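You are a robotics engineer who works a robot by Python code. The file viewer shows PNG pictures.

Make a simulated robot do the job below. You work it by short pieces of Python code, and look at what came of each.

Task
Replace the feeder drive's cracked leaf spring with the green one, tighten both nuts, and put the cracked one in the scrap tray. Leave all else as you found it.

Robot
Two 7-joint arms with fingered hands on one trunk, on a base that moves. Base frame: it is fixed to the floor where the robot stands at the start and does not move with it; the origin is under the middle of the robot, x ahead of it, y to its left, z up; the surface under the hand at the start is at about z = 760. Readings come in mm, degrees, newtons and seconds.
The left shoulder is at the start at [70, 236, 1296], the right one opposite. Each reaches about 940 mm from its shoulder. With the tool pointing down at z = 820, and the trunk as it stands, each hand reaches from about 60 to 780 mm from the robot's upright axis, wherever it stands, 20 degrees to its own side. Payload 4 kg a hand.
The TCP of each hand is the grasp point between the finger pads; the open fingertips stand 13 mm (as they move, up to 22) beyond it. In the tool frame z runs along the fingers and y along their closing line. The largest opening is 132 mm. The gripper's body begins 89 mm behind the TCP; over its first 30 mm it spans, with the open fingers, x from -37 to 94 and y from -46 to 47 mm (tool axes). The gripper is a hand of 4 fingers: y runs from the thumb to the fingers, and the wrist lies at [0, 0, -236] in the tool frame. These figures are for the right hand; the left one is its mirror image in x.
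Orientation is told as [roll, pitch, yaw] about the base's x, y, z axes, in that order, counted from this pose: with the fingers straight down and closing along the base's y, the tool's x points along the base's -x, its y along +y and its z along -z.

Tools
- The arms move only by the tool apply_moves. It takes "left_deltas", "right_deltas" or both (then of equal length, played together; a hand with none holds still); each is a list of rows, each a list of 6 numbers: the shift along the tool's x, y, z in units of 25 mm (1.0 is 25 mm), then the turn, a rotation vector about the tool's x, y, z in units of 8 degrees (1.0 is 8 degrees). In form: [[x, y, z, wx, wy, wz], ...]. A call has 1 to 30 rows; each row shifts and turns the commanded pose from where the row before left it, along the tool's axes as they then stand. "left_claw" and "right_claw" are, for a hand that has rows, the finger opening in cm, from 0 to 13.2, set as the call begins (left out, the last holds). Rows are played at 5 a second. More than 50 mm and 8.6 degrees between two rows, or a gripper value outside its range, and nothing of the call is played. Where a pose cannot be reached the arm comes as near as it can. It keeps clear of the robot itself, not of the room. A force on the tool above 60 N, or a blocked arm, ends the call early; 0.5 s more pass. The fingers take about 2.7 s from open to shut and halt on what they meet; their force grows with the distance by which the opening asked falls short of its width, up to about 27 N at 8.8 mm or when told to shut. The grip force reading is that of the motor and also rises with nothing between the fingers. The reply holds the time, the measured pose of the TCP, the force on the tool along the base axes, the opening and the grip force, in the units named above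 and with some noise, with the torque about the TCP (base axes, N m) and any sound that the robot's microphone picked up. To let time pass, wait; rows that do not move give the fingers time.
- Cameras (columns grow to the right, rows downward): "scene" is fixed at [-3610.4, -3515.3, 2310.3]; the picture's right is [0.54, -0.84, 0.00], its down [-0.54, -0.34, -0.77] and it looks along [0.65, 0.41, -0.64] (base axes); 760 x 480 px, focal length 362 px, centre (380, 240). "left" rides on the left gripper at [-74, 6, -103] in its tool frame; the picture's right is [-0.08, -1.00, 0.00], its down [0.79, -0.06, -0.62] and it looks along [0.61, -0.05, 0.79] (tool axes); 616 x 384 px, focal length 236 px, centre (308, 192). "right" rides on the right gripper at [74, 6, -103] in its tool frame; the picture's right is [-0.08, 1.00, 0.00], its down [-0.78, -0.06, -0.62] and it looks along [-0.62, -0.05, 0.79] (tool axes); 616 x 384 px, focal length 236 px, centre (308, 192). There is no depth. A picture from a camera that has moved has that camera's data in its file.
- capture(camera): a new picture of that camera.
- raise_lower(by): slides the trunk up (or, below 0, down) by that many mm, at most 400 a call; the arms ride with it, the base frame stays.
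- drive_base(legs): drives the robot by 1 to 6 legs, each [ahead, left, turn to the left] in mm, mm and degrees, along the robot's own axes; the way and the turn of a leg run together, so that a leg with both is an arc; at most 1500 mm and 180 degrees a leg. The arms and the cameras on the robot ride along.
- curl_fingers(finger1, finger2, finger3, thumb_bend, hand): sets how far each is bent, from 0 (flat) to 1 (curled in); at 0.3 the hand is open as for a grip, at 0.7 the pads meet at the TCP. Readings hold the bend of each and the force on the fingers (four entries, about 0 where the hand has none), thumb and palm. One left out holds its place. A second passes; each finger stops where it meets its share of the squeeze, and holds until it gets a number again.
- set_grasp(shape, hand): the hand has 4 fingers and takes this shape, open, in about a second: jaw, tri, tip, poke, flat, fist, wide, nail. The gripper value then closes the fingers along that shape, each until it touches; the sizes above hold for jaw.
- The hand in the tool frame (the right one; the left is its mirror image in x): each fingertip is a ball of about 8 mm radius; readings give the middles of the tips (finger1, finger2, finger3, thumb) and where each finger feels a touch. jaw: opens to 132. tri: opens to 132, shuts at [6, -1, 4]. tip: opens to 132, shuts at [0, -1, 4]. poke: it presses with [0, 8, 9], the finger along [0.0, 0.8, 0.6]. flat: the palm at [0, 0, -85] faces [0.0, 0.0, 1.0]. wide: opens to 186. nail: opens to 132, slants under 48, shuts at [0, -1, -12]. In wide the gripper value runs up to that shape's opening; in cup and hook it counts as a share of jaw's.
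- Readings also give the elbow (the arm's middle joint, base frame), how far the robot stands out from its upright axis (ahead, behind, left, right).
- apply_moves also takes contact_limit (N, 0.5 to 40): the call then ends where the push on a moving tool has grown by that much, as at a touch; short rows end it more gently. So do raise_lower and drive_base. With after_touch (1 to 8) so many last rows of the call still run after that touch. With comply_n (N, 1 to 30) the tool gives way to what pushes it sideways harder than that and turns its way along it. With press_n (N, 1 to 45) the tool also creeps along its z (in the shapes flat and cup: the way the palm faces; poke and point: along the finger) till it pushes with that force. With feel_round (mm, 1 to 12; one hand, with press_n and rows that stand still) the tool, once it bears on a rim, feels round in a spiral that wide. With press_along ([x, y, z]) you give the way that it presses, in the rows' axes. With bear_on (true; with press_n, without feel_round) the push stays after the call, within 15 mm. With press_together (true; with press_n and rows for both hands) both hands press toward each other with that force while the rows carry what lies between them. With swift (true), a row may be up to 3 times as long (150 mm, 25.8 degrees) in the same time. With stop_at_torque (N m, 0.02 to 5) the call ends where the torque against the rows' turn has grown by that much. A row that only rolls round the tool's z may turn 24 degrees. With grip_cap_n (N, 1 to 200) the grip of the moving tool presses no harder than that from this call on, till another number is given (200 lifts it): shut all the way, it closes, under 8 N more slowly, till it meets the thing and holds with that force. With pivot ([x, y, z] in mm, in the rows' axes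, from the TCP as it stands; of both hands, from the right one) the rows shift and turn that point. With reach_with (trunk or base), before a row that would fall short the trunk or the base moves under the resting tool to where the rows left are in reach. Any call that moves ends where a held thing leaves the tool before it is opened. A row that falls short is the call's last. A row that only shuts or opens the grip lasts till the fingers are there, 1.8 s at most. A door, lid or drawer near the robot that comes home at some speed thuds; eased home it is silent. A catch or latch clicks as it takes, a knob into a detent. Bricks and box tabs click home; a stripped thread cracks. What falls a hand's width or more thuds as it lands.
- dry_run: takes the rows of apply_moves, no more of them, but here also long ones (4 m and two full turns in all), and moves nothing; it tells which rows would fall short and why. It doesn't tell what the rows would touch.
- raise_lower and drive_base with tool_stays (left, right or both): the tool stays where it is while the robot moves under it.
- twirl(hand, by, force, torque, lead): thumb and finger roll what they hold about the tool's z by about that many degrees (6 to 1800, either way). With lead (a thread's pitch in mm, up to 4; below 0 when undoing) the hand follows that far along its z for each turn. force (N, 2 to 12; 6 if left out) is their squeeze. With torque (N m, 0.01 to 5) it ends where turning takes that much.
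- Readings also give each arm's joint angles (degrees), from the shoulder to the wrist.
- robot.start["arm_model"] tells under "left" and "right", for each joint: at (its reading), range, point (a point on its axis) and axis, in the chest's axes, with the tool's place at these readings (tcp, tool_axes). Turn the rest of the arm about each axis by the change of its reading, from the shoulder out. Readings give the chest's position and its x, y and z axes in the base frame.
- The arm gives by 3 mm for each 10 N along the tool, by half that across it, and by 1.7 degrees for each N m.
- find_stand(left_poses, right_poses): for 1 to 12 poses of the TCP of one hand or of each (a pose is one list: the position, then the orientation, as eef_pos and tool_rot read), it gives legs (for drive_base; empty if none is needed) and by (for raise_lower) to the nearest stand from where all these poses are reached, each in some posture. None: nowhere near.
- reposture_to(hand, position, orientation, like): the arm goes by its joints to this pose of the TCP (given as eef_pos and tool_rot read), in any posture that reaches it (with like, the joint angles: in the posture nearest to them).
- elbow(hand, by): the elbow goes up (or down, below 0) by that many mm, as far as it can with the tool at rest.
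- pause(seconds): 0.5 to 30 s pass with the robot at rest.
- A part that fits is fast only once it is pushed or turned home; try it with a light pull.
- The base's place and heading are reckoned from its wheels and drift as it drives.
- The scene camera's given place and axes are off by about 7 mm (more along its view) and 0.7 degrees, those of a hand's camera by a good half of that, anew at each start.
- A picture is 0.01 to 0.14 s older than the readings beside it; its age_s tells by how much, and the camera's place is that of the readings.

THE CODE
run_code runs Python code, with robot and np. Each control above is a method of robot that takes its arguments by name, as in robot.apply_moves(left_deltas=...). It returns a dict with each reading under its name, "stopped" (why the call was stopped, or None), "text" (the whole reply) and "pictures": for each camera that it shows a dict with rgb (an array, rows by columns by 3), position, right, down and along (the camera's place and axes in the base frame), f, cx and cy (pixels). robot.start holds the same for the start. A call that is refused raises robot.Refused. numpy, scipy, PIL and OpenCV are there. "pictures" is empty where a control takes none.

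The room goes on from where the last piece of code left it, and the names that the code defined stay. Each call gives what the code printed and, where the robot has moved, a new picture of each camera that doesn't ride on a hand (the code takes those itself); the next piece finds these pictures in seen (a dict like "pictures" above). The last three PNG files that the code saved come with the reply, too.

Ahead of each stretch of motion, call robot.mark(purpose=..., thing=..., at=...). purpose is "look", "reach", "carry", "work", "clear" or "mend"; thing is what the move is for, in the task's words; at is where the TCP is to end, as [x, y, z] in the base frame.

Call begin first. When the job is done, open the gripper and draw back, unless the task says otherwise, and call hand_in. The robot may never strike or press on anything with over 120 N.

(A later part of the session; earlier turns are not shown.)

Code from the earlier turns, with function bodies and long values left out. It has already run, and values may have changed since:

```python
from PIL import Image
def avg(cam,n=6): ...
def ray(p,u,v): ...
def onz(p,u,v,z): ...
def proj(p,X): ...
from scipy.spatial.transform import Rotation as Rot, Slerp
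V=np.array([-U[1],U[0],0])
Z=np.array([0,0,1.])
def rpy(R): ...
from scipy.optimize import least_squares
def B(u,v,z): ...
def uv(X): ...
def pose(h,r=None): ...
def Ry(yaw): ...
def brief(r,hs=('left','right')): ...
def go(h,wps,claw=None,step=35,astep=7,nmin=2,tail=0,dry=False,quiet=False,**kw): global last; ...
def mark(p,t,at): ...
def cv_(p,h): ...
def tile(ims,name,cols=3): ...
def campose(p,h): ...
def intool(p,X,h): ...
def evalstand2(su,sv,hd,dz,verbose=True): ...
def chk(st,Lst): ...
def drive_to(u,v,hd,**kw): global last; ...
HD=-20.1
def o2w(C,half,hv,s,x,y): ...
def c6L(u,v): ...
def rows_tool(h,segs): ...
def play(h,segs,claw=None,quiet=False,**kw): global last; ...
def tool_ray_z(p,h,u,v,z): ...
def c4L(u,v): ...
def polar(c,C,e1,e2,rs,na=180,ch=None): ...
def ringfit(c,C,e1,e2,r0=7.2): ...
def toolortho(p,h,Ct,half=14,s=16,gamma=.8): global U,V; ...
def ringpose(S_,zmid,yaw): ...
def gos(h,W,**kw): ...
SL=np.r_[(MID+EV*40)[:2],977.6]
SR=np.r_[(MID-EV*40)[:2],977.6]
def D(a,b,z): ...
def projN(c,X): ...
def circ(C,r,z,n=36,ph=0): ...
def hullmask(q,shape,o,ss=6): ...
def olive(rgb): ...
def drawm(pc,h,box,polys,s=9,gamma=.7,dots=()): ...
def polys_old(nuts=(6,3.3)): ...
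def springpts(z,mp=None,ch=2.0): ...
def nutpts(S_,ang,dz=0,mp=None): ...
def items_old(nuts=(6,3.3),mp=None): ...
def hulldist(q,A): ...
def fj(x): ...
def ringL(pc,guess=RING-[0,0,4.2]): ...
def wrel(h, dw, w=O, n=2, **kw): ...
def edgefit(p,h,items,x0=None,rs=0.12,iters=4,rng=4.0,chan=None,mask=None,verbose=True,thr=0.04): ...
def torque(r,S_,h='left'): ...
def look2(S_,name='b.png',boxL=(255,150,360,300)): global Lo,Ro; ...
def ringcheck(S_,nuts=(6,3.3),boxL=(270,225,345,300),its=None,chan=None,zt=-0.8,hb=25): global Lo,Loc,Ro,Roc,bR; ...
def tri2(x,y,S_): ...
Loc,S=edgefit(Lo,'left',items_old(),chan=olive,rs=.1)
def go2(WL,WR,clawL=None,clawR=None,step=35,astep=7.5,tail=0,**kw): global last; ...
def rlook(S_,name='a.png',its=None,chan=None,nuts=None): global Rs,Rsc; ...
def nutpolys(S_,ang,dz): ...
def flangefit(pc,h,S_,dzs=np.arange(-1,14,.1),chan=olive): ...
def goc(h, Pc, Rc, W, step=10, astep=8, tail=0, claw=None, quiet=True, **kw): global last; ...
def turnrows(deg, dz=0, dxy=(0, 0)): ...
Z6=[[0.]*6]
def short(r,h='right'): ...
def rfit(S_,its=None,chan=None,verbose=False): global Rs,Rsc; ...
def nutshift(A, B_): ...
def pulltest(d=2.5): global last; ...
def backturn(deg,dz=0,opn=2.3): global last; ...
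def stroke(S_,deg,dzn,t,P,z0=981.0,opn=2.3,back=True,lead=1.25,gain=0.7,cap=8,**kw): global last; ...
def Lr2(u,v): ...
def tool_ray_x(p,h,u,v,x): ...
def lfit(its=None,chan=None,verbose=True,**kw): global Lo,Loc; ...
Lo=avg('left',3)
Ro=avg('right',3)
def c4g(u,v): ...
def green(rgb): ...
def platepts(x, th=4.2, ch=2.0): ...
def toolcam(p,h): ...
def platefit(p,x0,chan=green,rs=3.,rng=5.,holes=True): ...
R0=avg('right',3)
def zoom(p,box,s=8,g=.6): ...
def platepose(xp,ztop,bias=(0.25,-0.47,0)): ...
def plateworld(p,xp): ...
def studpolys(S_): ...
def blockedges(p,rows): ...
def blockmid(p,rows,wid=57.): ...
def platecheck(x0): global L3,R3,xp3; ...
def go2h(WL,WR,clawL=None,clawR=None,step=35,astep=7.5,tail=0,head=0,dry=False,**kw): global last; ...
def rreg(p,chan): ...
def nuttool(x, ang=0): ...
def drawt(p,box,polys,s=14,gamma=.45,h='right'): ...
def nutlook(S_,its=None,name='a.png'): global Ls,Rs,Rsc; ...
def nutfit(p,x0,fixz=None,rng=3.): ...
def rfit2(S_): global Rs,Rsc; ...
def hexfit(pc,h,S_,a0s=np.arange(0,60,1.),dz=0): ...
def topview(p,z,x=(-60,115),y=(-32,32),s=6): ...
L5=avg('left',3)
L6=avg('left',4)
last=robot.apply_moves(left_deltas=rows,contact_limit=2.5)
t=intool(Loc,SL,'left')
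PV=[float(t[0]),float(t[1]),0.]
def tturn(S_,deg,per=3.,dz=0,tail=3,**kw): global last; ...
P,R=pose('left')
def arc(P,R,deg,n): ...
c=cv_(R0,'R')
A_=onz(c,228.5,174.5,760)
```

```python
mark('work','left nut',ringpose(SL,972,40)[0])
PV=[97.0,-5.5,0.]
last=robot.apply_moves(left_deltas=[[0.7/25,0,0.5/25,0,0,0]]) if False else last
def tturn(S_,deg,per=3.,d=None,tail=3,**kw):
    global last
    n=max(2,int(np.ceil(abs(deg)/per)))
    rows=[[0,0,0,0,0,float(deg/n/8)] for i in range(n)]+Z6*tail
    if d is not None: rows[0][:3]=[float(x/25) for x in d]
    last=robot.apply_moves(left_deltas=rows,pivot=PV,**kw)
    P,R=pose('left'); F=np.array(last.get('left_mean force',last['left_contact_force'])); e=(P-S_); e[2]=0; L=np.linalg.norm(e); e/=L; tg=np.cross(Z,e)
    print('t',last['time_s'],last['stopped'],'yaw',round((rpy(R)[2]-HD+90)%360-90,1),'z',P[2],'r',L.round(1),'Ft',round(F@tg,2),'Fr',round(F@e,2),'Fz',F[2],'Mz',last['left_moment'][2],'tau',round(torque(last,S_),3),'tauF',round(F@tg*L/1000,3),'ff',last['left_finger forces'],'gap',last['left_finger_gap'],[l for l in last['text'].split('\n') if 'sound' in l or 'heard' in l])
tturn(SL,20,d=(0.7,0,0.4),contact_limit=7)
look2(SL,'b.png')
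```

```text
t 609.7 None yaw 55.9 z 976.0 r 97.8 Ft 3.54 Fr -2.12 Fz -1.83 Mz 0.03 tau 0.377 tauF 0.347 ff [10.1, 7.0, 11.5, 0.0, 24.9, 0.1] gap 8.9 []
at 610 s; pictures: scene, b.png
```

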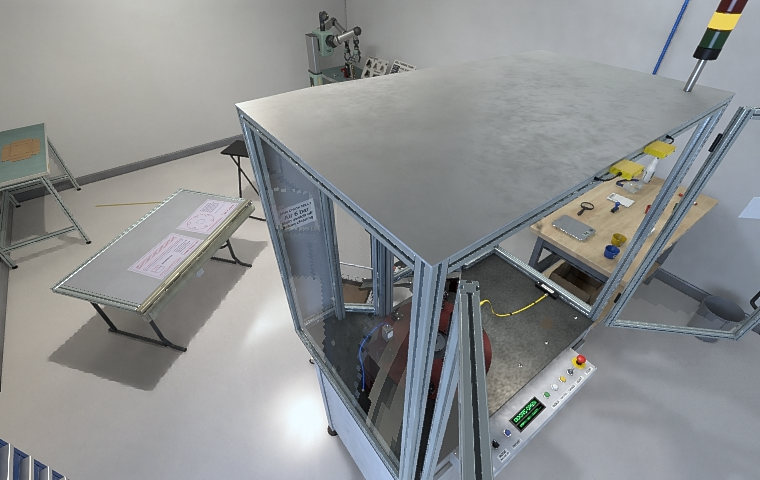

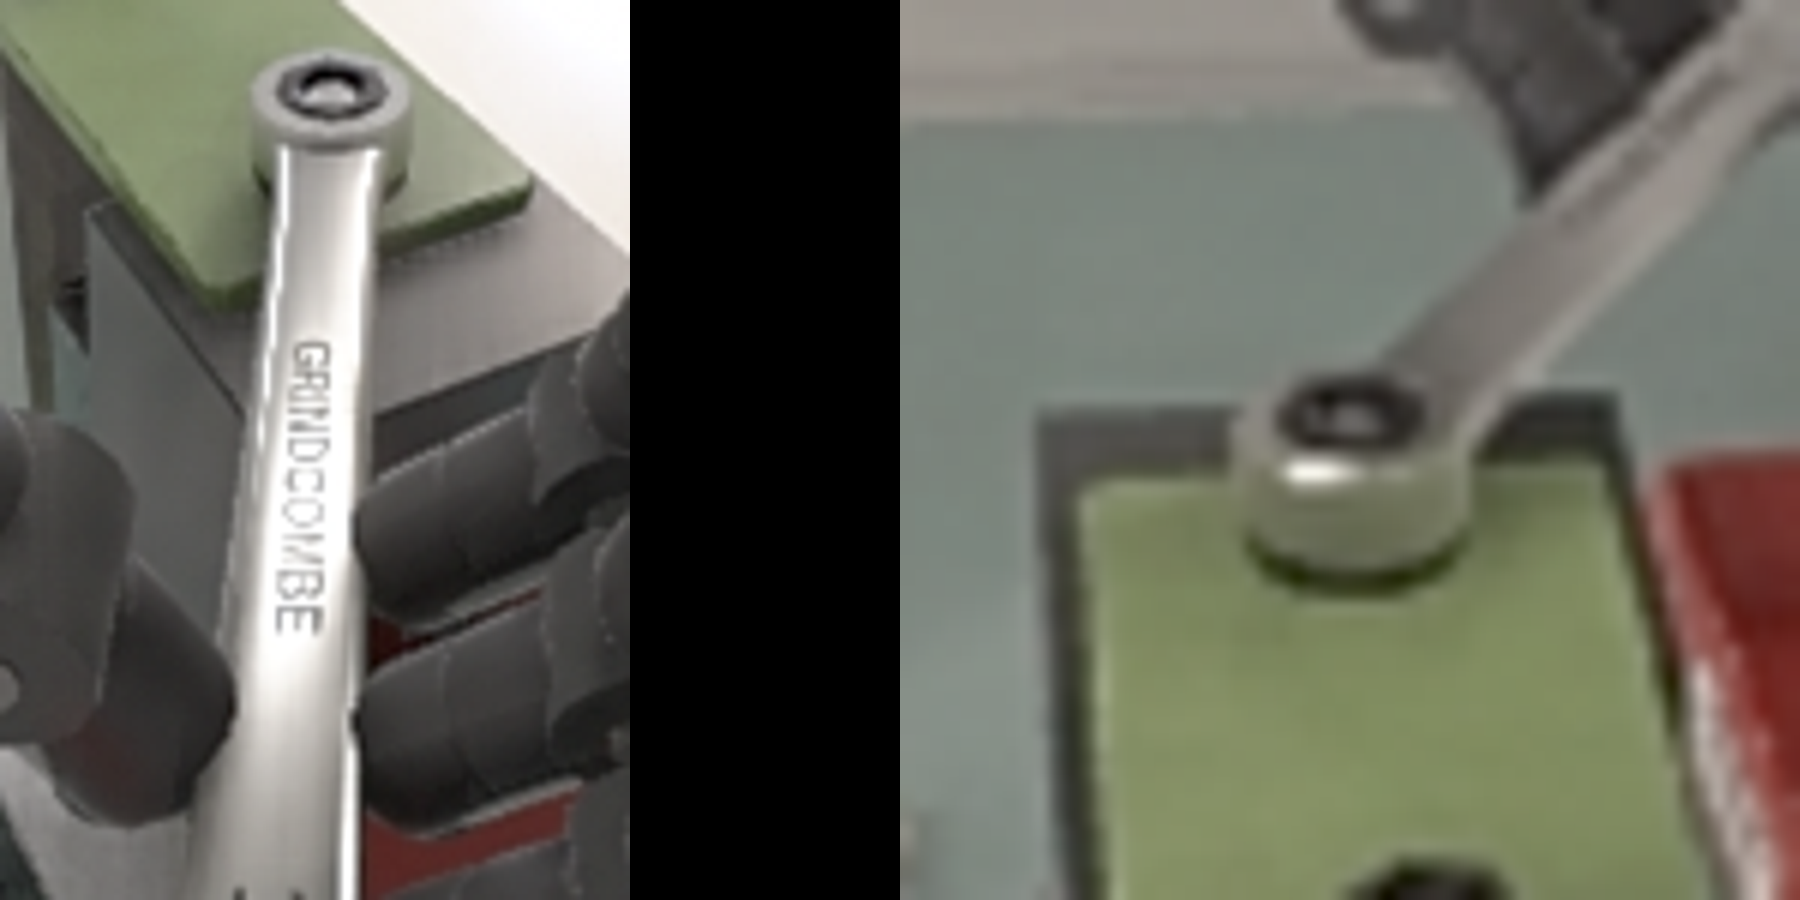

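```python
tturn(SL,11,per=2.2,d=(0.4,0,0),tail=4,contact_limit=6)
look2(SL,'b.png')
```

```text
t 611.7 None yaw 44.9 z 975.5 r 97.6 Ft 3.33 Fr -1.59 Fz -1.22 Mz 0.09 tau 0.415 tauF 0.325 ff [11.2, 7.3, 9.9, 0.1, 24.9, 0.0] gap 8.9 []
at 612 s; pictures: scene, b.png
```

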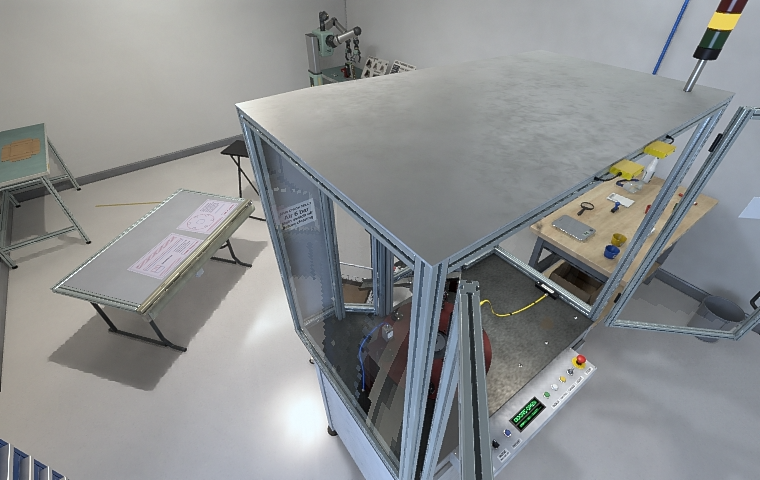

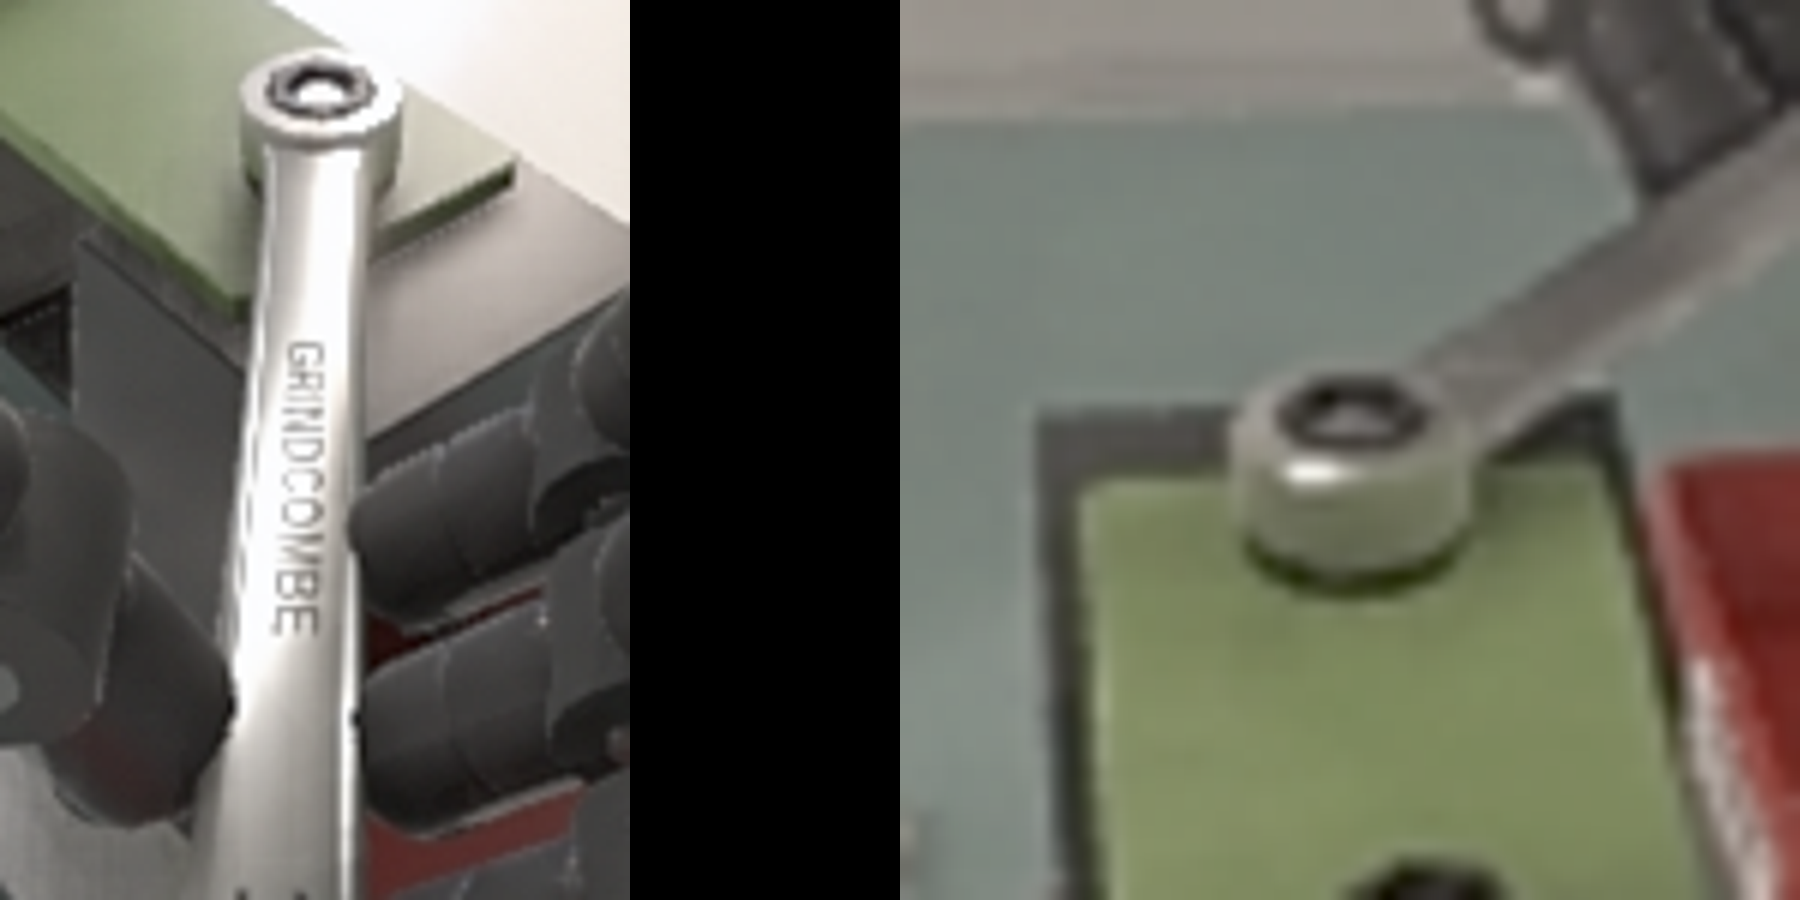

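```python
tturn(SL,10,per=2.0,tail=4,contact_limit=5)
look2(SL,'b.png')
```

```text
t 613.7 None yaw 35.0 z 975.7 r 97.4 Ft 3.81 Fr -2.31 Fz -2.25 Mz 0.13 tau 0.501 tauF 0.371 ff [11.7, 7.3, 9.5, 0.0, 24.4, 0.1] gap 8.9 []
at 614 s; pictures: scene, b.png
```

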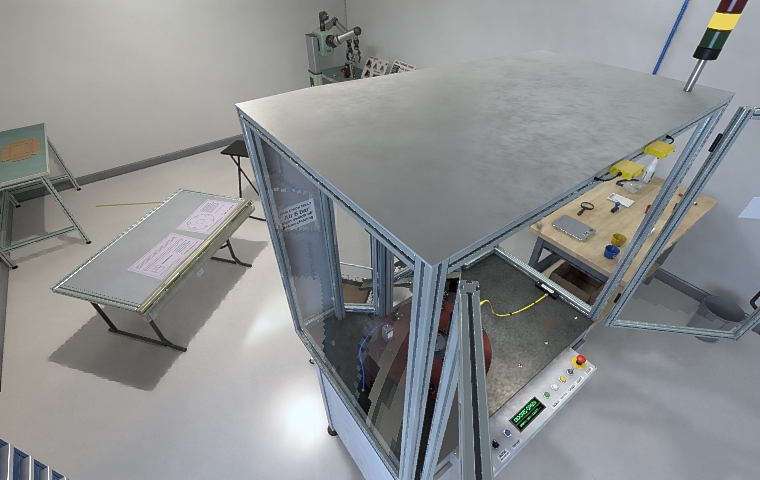

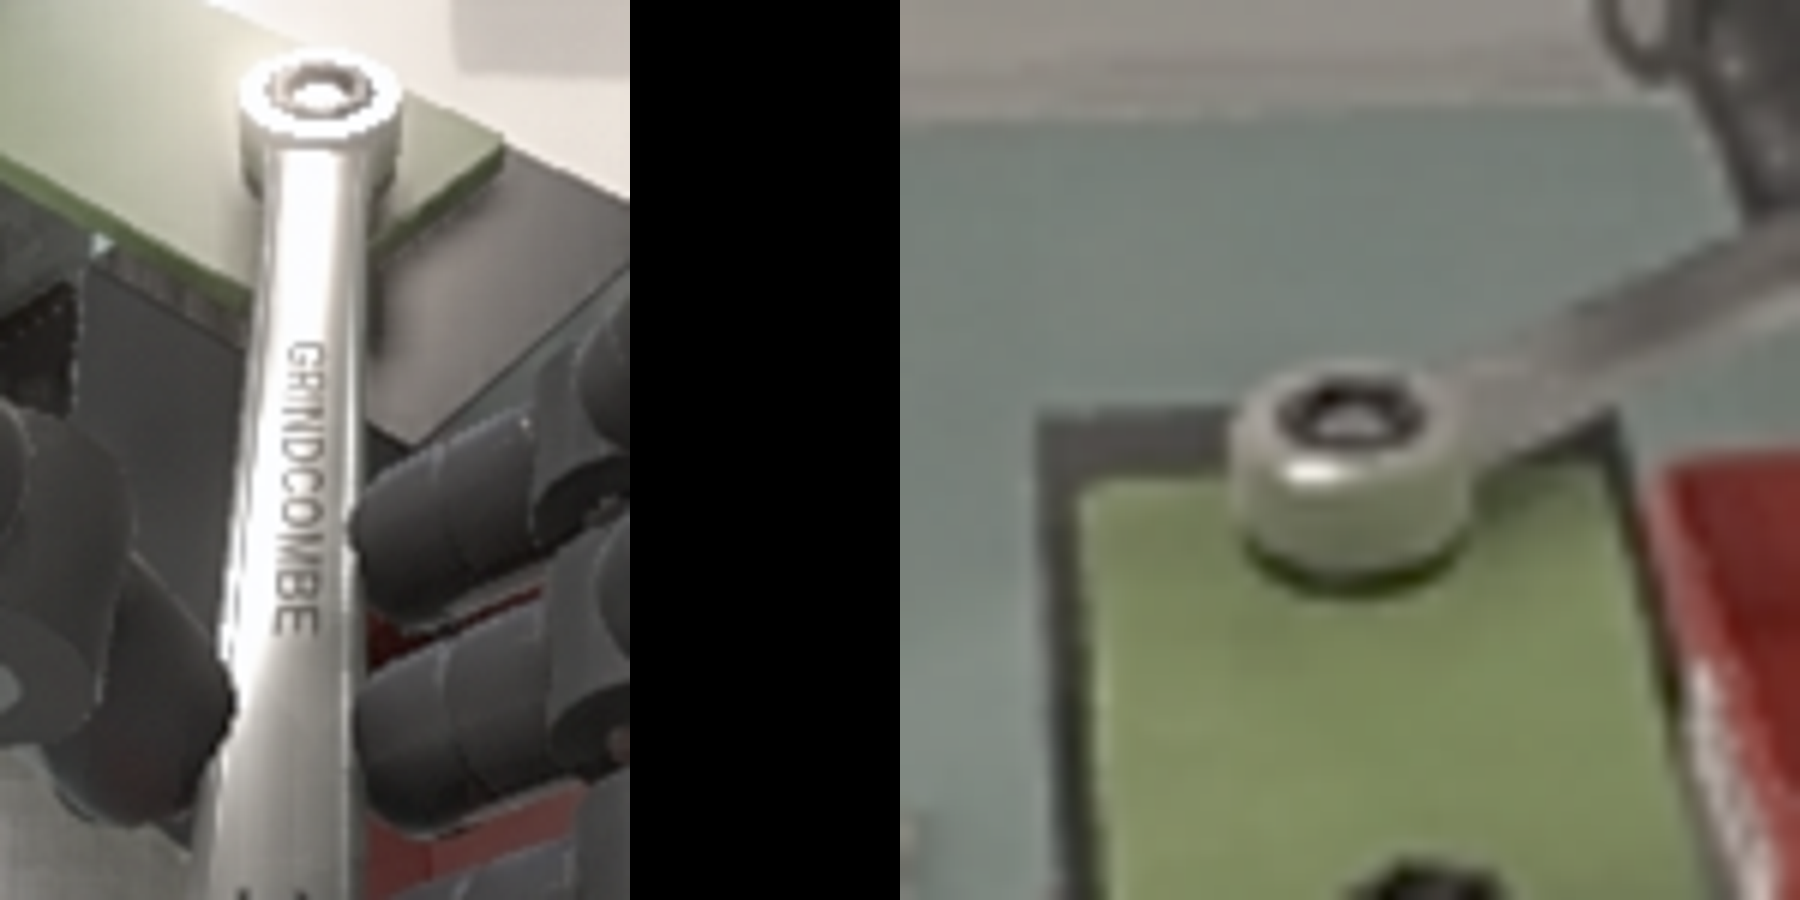

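```python
P,R=pose('left'); mark('clear','left nut',P+Z*24)
rows=[[0.4/25,0,0,0,0,-1.2/8],[0,0,0,0,0,-1.0/8],[0,0,-2/25,0,0,0],[0,0,-3/25,0,0,0],[0,0,-4/25,0,0,0],[0,0,-4/25,0,0,0],[0,0,-5/25,0,0,0],[0,0,-6/25,0,0,0]]
last=robot.apply_moves(left_deltas=rows,pivot=PV,contact_limit=9); brief(last,('left',))
look2(SL,'b.png')
tile([topview(L6,0.5),topview(Lo,0.5)],'a.png',1)
PT,RT=ringpose(SR,991,195.0); print(uv(PT))
W=[(B(742,48,1006),Ry(72)),(B(672,10,1008),Ry(120)),(B(630,-65,1006),Ry(165)),(PT+Z*4,Ry(192)),(PT,RT)]
go('left',W,dry=True,astep=8)
```

```text
t 615.5 stopped: stopped in row 6 (left hand): the force on the tool changed by as much as was asked; the commanded pose now lies on the row's line, as far along as the tool got
left [757.8, -223.3, 981.7] uv [788.4  50.7 981.7] [0.6, 0.1, 16.9] F [-0.7, 0.9, 0.9] M [-0.01, 0.0, -0.01] gap 1.9 grip 26.7
   q [112.8, 20.9, -118.9, 113.6, -63.6, 11.8, -48.0] elbow [ 736.  306. 1414.] ff [0.0, 0.0, 0.0, 0.1, 0.0, 0.0] tips [[-23.1, -3.9, -1.0], [-0.5, 9.9, 5.7], [22.3, -6.3, -1.0], [0.2, -1.5, -2.0]]
  > left joints allow a turn about the tool's z of: [130.0, -220.0]
  > stopped in row 6 (left hand): the force on the tool changed by as much as was asked; the commanded pose now lies on the row's line, as far along as the tool got
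[ 619.14 -122.67  996.6 ]
25 every row is in reach
left fingertips at the last pose, as now bent (base frame): [[516.0, -322.0, 996.0], [538.0, -338.0, 990.0], [562.0, -324.0, 996.0], [539.0, -327.0, 997.0]]
at 616 s; pictures: scene, b.png, a.png
```

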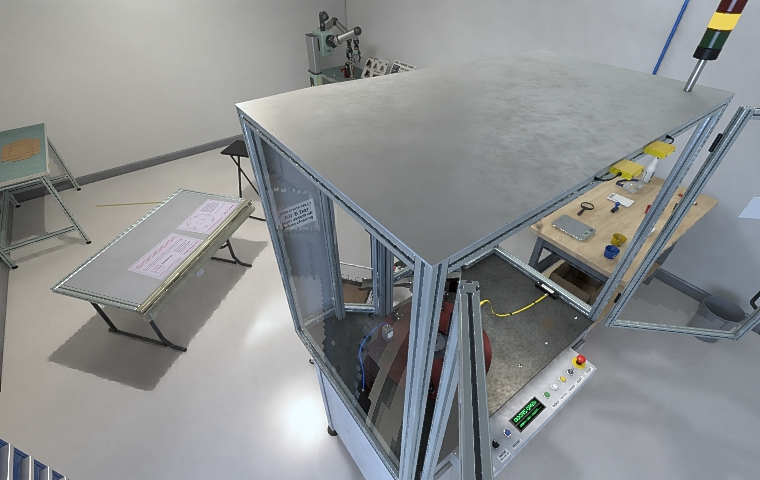

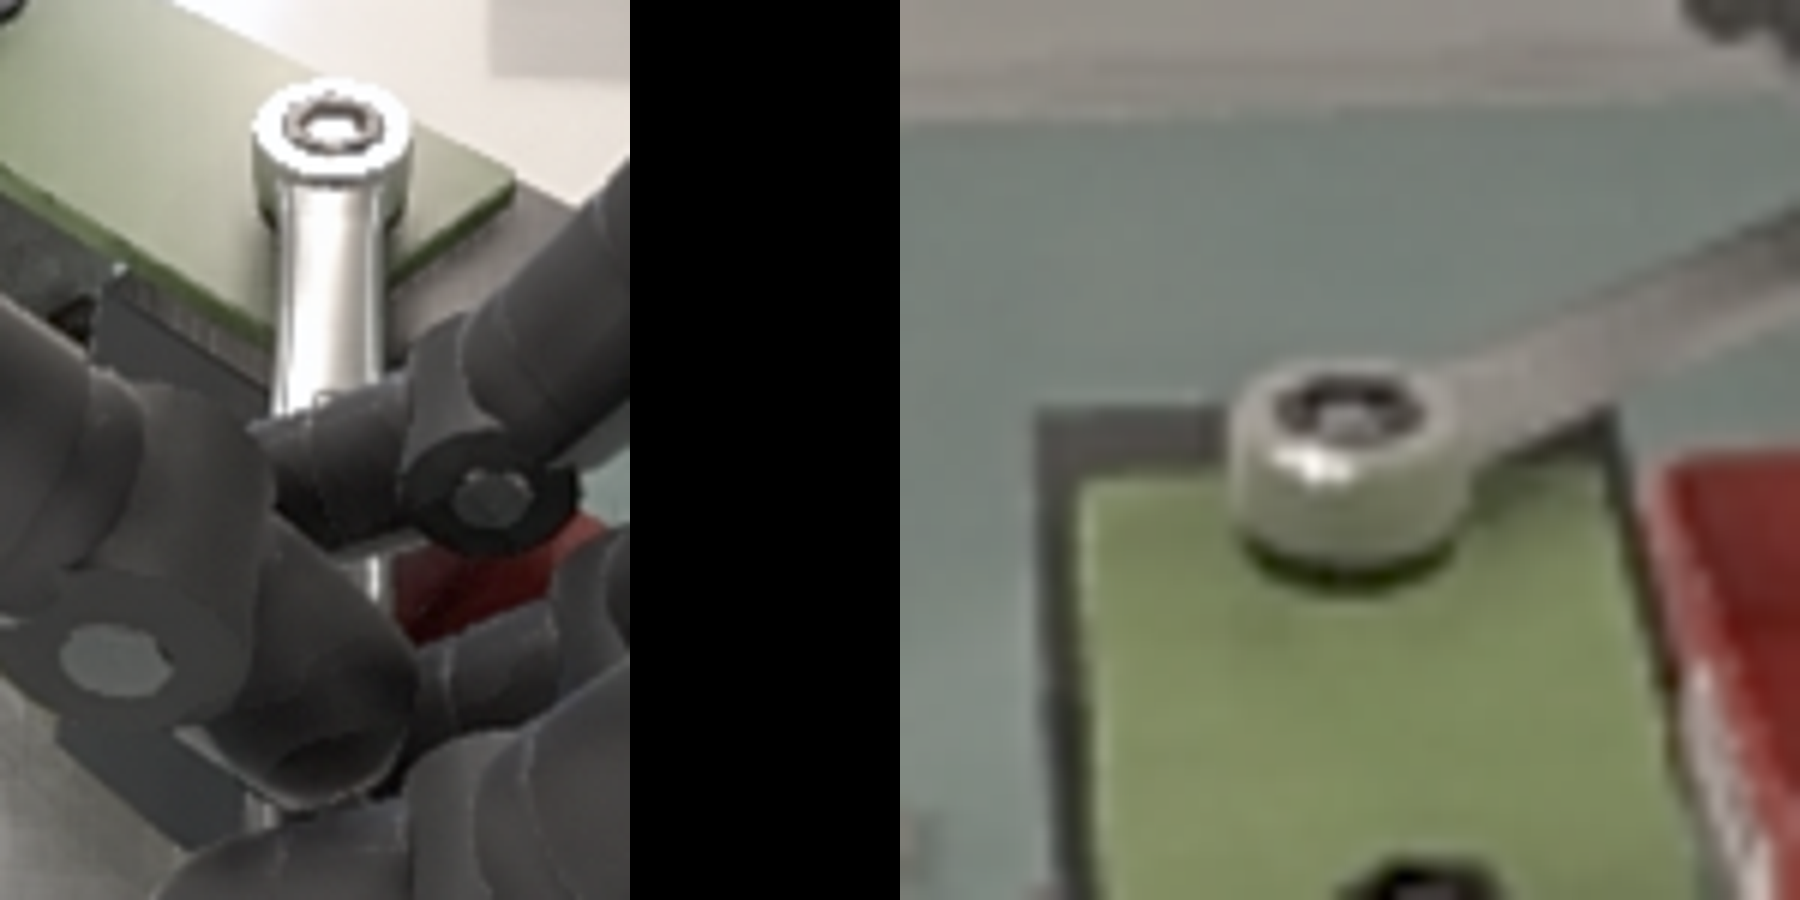

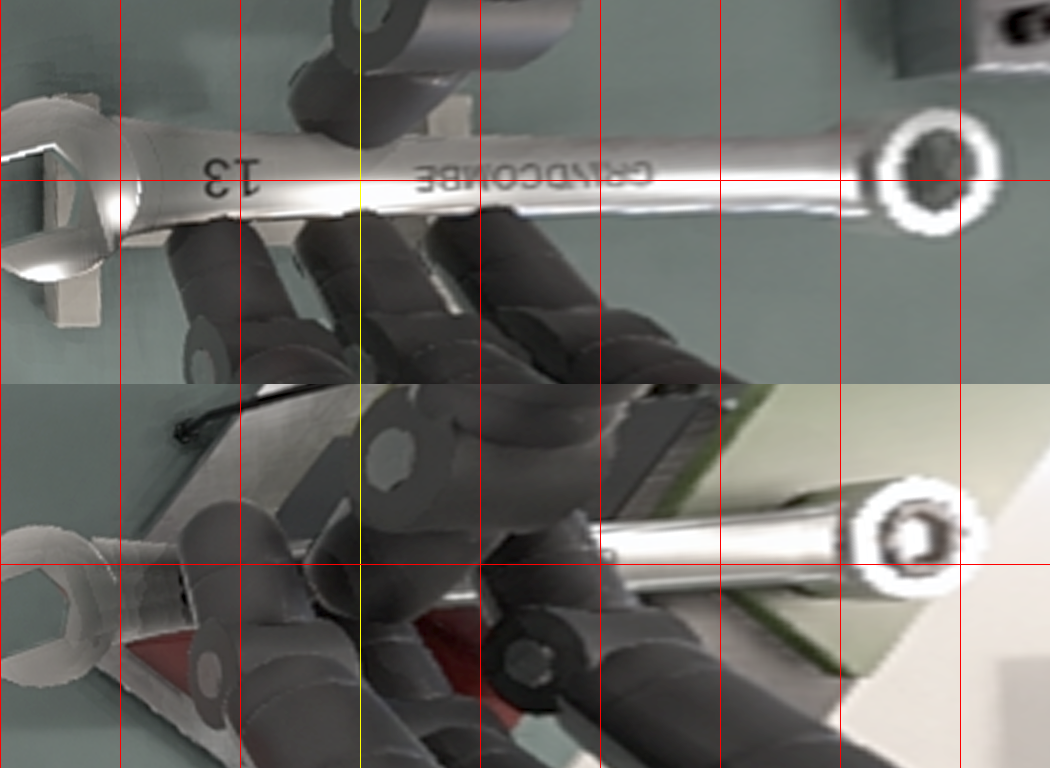

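```python
Lh1=avg('left',4); Rh1=avg('right',4)
Image.fromarray(Lh1['rgb']).resize((1232,768),Image.BICUBIC).save('a.png')
zoom(Rh1,(220,270,340,370),10,.6).rotate(180).save('b.png')
print(last['text'])
```

```text
time_s: 615.5
left_eef_pos: [757.8, -223.3, 981.7]
left_tool_rot: [0.6, 0.1, 16.9]
left_contact_force: [-0.7, 0.9, 0.9]
left_moment: [-0.01, 0.0, -0.01]
left_finger_gap: 1.9
left_grip_force: 26.7
left_shape: jaw
left_bend: [0.76, 0.69, 0.77, 0.74]
left_finger forces: [0.0, 0.0, 0.0, 0.1, 0.0, 0.0]
left_fingertips: [[-23.1, -3.9, -1.0], [-0.5, 9.9, 5.7], [22.3, -6.3, -1.0], [0.2, -1.5, -2.0]]
left_joint angles: [112.8, 20.9, -118.9, 113.6, -63.6, 11.8, -48.0]
left_elbow: [796.6, 34.8, 1413.9]
right_eef_pos: [563.3, -486.0, 1027.7]
right_tool_rot: [-0.5, -0.1, 69.3]
right_contact_force: [0.4, 0.4, 0.2]
right_moment: [-0.02, 0.04, 0.02]
right_finger_gap: 40.2
right_grip_force: 0.0
right_shape: tip
right_bend: [0.0, 0.58, 0.01, 0.58]
right_finger forces: [0.0, 0.0, 0.0, 0.1, 0.1, 0.0]
right_fingertips: [[23.5, 102.8, -11.3], [-0.3, 28.8, 5.1], [-22.7, 102.4, -11.6], [-0.2, -30.6, 4.1]]
right_joint angles: [127.2, 49.5, -125.8, 134.7, -69.2, 11.8, -14.3]
right_elbow: [352.0, -660.0, 1430.3]
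left joints allow a turn about the tool's z of: [130.0, -220.0]
trunk travel left (down, up): [-777.0, 163.0]
robot x, y, heading: [307.7, -105.1, -25.3]
stands out: [536.0, 288.0, 406.0, 564.0]
chest position: [310.3, -108.3, 1298.8]
chest axes: [[0.9055, -0.4243, -0.0034], [0.4244, 0.9055, 0.0008], [0.0027, -0.0021, 1.0]]
stopped in row 6 (left hand): the force on the tool changed by as much as was asked; the commanded pose now lies on the row's line, as far along as the tool got
at 616 s; pictures: a.png, b.png
```

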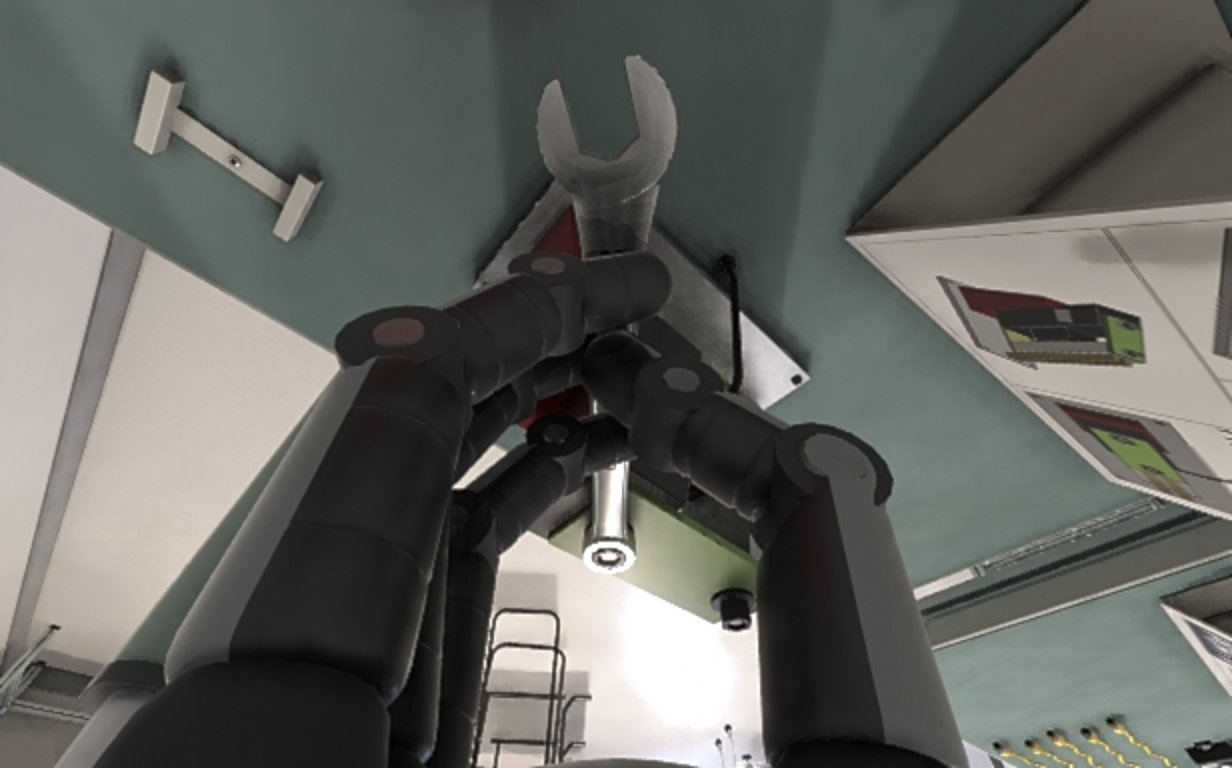

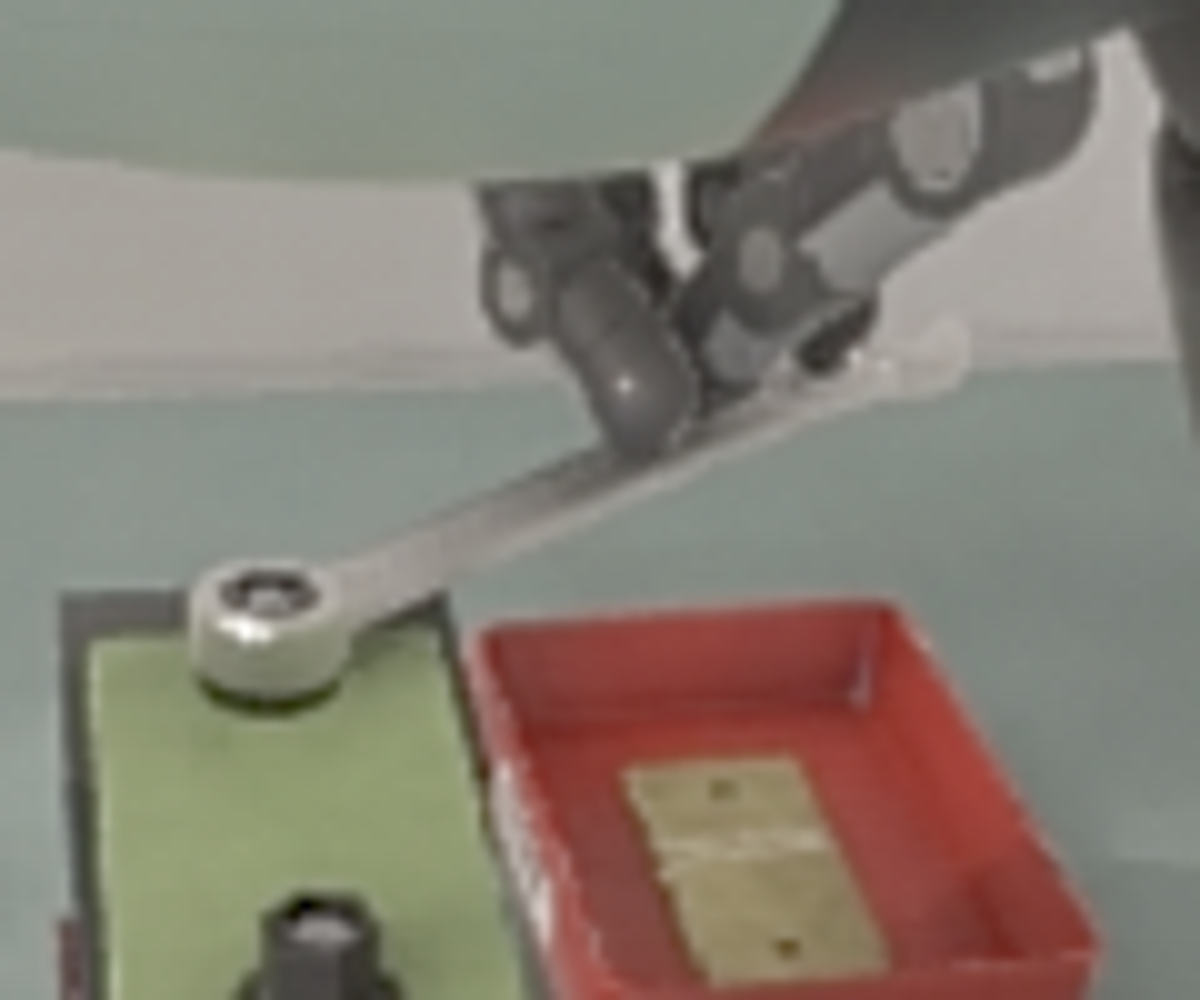

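```python
tile([zoom(L5,(260,15,370,125),7,.55),zoom(Lh1,(250,15,360,125),7,.55)],'a.png',2)
print(uv(campose(L5,'left')[0]),uv(campose(Lh1,'left')[0]),rpy(campose(Lh1,'left')[1]))
```

```text
[628.94 229.2  778.91] [787.8   50.97 982.12] [ 0.6   0.06 16.92]
at 616 s; pictures: a.png
```

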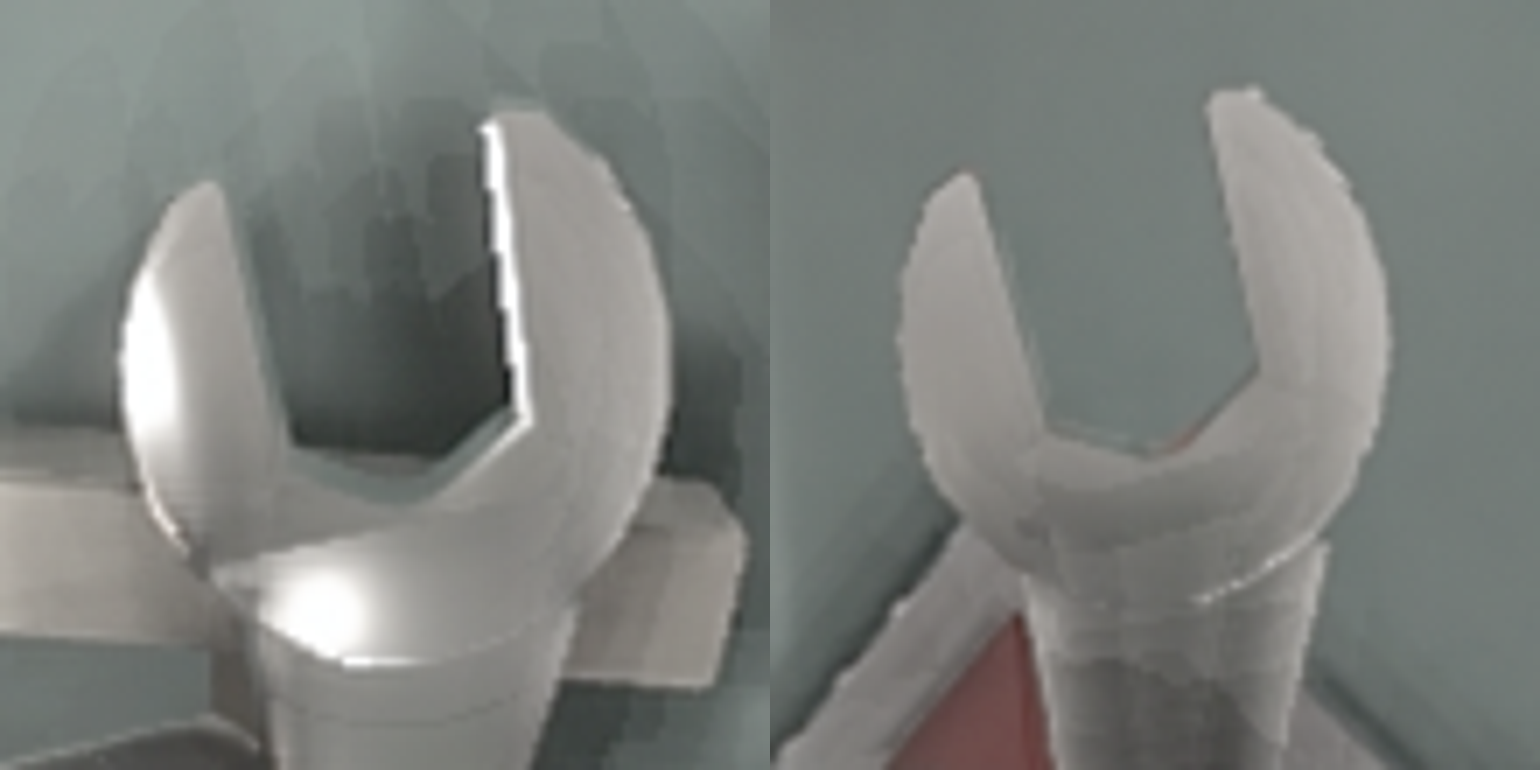

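```python
pa=np.array([(208,182),(487,122),(541,113),(120,360),(671,340),(579,600),(255,620),(290,445)])/7+[260,15]
pb=np.array([(194,174),(442,103),(488,90),(130,335),(619,320),(557,543),(255,575),(275,425)])/7+[250,15]
cA=toolcam(L5,'left'); cB=toolcam(Lh1,'left')
M=np.array([tool_ray_z(L5,'left',*p,2.5) for p in pa])
qa=proj(cA,np.array([98.7,-3.7,0.5])); ringA=tool_ray_z(L5,'left',*qa,0.0); print('ring in good grip',ringA)
qb=proj(cB,np.array([917/6-60,(538-384)/6-32,0.5])); print(qb)
def f(x):
    Rn=Rot.from_rotvec(np.radians(x[3:])); T=lambda X:Rn.apply(X-ringA)+x[:3]
    return np.r_[(projN(cB,T(M))-pb).ravel()/.6,(proj(cB,x[:3])-qb)/.3,(x[2]-(982.1-979.2))/1.0,x[3]/2]
s=least_squares(f,[97,-5,3,0,0,0]); print(s.x,np.abs(s.fun).max())
Rn=Rot.from_rotvec(np.radians(s.x[3:])); print('TCP of the good grip, in the present tool frame',Rn.apply(-ringA)+s.x[:3])
PH,RH=campose(Lh1,'left'); sp=PH+(Rn.apply(np.array([ringA,[0,-2.7,1.5],[-50,-2,2],[-68,-10,2]])-ringA)+s.x[:3])@RH.T
print([uv(x) for x in sp])
Rhc,S=edgefit(Rh1,'right',items_old((None,45.5)),chan=green,rs=.1)
q=projN(cv_(Rhc,'R'),sp); drawm(Rhc,'right',(235,290,330,355),[],12,dots=q).save('a.png')
```

```text
ring in good grip [97.86 -3.66  0.  ]
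[304.5 278.9]
[97.94 -6.44  3.61  2.64  2.69 -3.19] 5.377262985964855
TCP of the good grip, in the present tool frame [0.54 2.55 8.49]
[array([713.45, -13.11, 978.54]), array([787.49,  50.6 , 972.25]), array([825.19,  83.33, 969.3 ]), array([844.09,  88.83, 968.69])]
shift [-0.44 -0.31 -0.91 -0.02  0.01  0.02] n 143 medres 0.23
at 616 s; pictures: a.png
```

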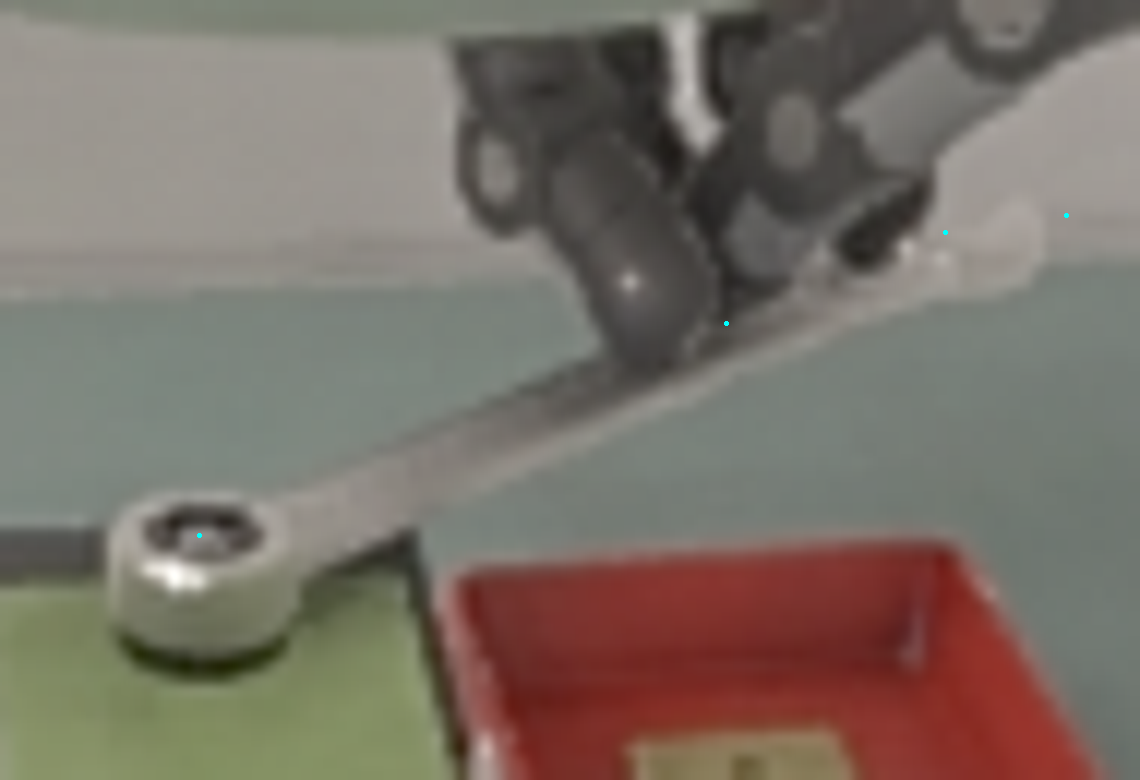

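```python
print(M.round(1)); print(s.fun.round(1))
for zpl in (0.5,1.5,2.5):
    M=np.array([tool_ray_z(L5,'left',*p,zpl) for p in pa]); use=[0,1,2,3,4,7]
    def f(x):
        Rn=Rot.from_rotvec(np.radians(x[3:])); T=lambda X:Rn.apply(X-ringA)+x[:3]
        r=(projN(cB,T(M))-pb)/.4; r[3:5,1]*=0.15
        return np.r_[r[use].ravel(),(proj(cB,x[:3])-qb)/.4,(x[2]-(982.1-979.2))/2.0,x[3]/2]
    s=least_squares(f,[97,-5,3,0,0,0]); Rn=Rot.from_rotvec(np.radians(s.x[3:])); print(zpl,s.x,np.abs(s.fun).max().round(1),'grip at',Rn.apply(-ringA)+s.x[:3])
tipsM=np.r_[M[[0,1,2,3,4]],[ringA],[[0,-2.7,1.5]],[[0,-9,4.5]],[[50,-9.5,4.5]],[[50,-3,1.5]]]
sp=PH+(Rn.apply(tipsM-ringA)+s.x[:3])@RH.T
q=projN(cv_(Rhc,'R'),sp); drawm(Rhc,'right',(235,290,330,355),[],12,dots=q,gamma=1.3).save('a.png')
```

```text
[[-61.1  10.7   2.5]
 [-65.   -3.7   2.5]
 [-65.6  -6.4   2.5]
 [-52.3  15.3   2.5]
 [-55.8 -15.4   2.5]
 [-41.4 -12.7   2.5]
 [-38.5   7.    2.5]
 [-48.6   5.5   2.5]]
[-0.6  0.9 -1.1  1.  -0.6  1.4 -1.4  2.2  1.1 -5.4  0.7  1.   1.7  1.3
  1.7 -2.5 -1.   0.1  0.7  1.3]
0.5 [97.94 -6.67  3.6  -0.36  2.63 -3.08] 3.7 grip at [0.52 2.26 8.05]
1.5 [97.89 -6.67  3.57 -0.37  2.69 -3.1 ] 3.7 grip at [0.47 2.29 8.11]
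2.5 [97.84 -6.66  3.54 -0.39  2.74 -3.12] 3.6 grip at [0.43 2.33 8.18]
at 616 s; pictures: a.png
```

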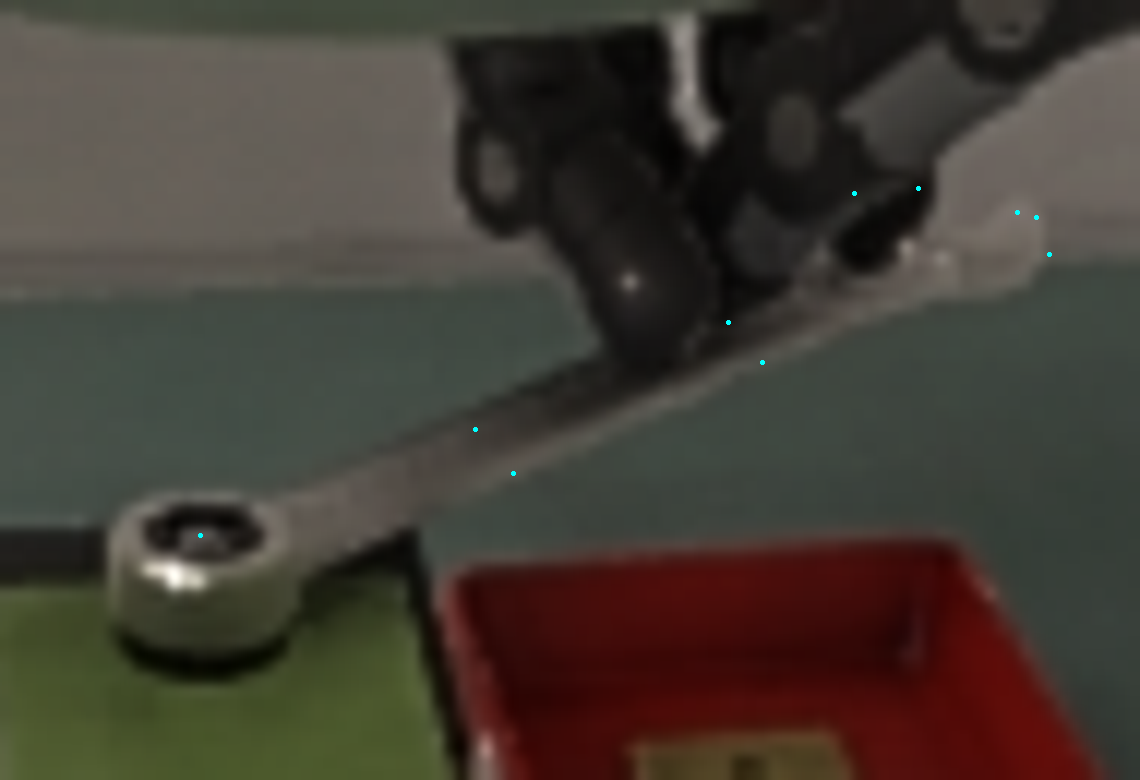

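```python
P,R=pose('left')
dG=np.array([0.5,2.3,8.7]); wG=np.array([-0.2,2.6,-3.1])
mark('mend','13 mm spanner',P+R@dG)
last=robot.apply_moves(left_deltas=[[0,0,-3/25,0,0,0],[0,0,-2.5/25,0,0,0]]); short(last,'left')
last=robot.apply_moves(left_deltas=[[float(x) for x in np.r_[dG[0]/50,dG[1]/50,0,wG/16]]]*2+Z6,left_claw=3.0); brief(last,('left',))
Lh2=avg('left',4); Image.fromarray(Lh2['rgb']).resize((1232,768),Image.BICUBIC).save('b.png')
tile([topview(L5,0.5),topview(Lh2,0.5+14.0)],'a.png',1)
```

```text
t 616.4 None uv [788.6  51.6 987. ] yaw 37.1 F [0.4, 0.8, 0.3] Mz -0.02 gap 0.1 ff 0.0 0.0 j7 -47.8 None
t 617.5 stopped: None
left [755.1, -222.7, 985.2] uv [785.6  50.4 985.2] [0.2, 2.6, 20.2] F [0.0, -0.3, -0.1] M [-0.02, 0.0, 0.02] gap 30.0 grip 0.1
   q [112.4, 22.9, -118.0, 113.5, -63.1, 13.4, -46.4] elbow [ 735.  317. 1413.] ff [0.0, 0.0, 0.1, 0.0, 0.0, 0.0] tips [[-23.0, 22.9, 5.1], [0.0, 23.1, 4.4], [23.2, 23.0, 5.3], [0.1, -23.8, 3.1]]
  > left joints allow a turn about the tool's z of: [130.0, -220.0]
at 618 s; pictures: scene, b.png, a.png
```

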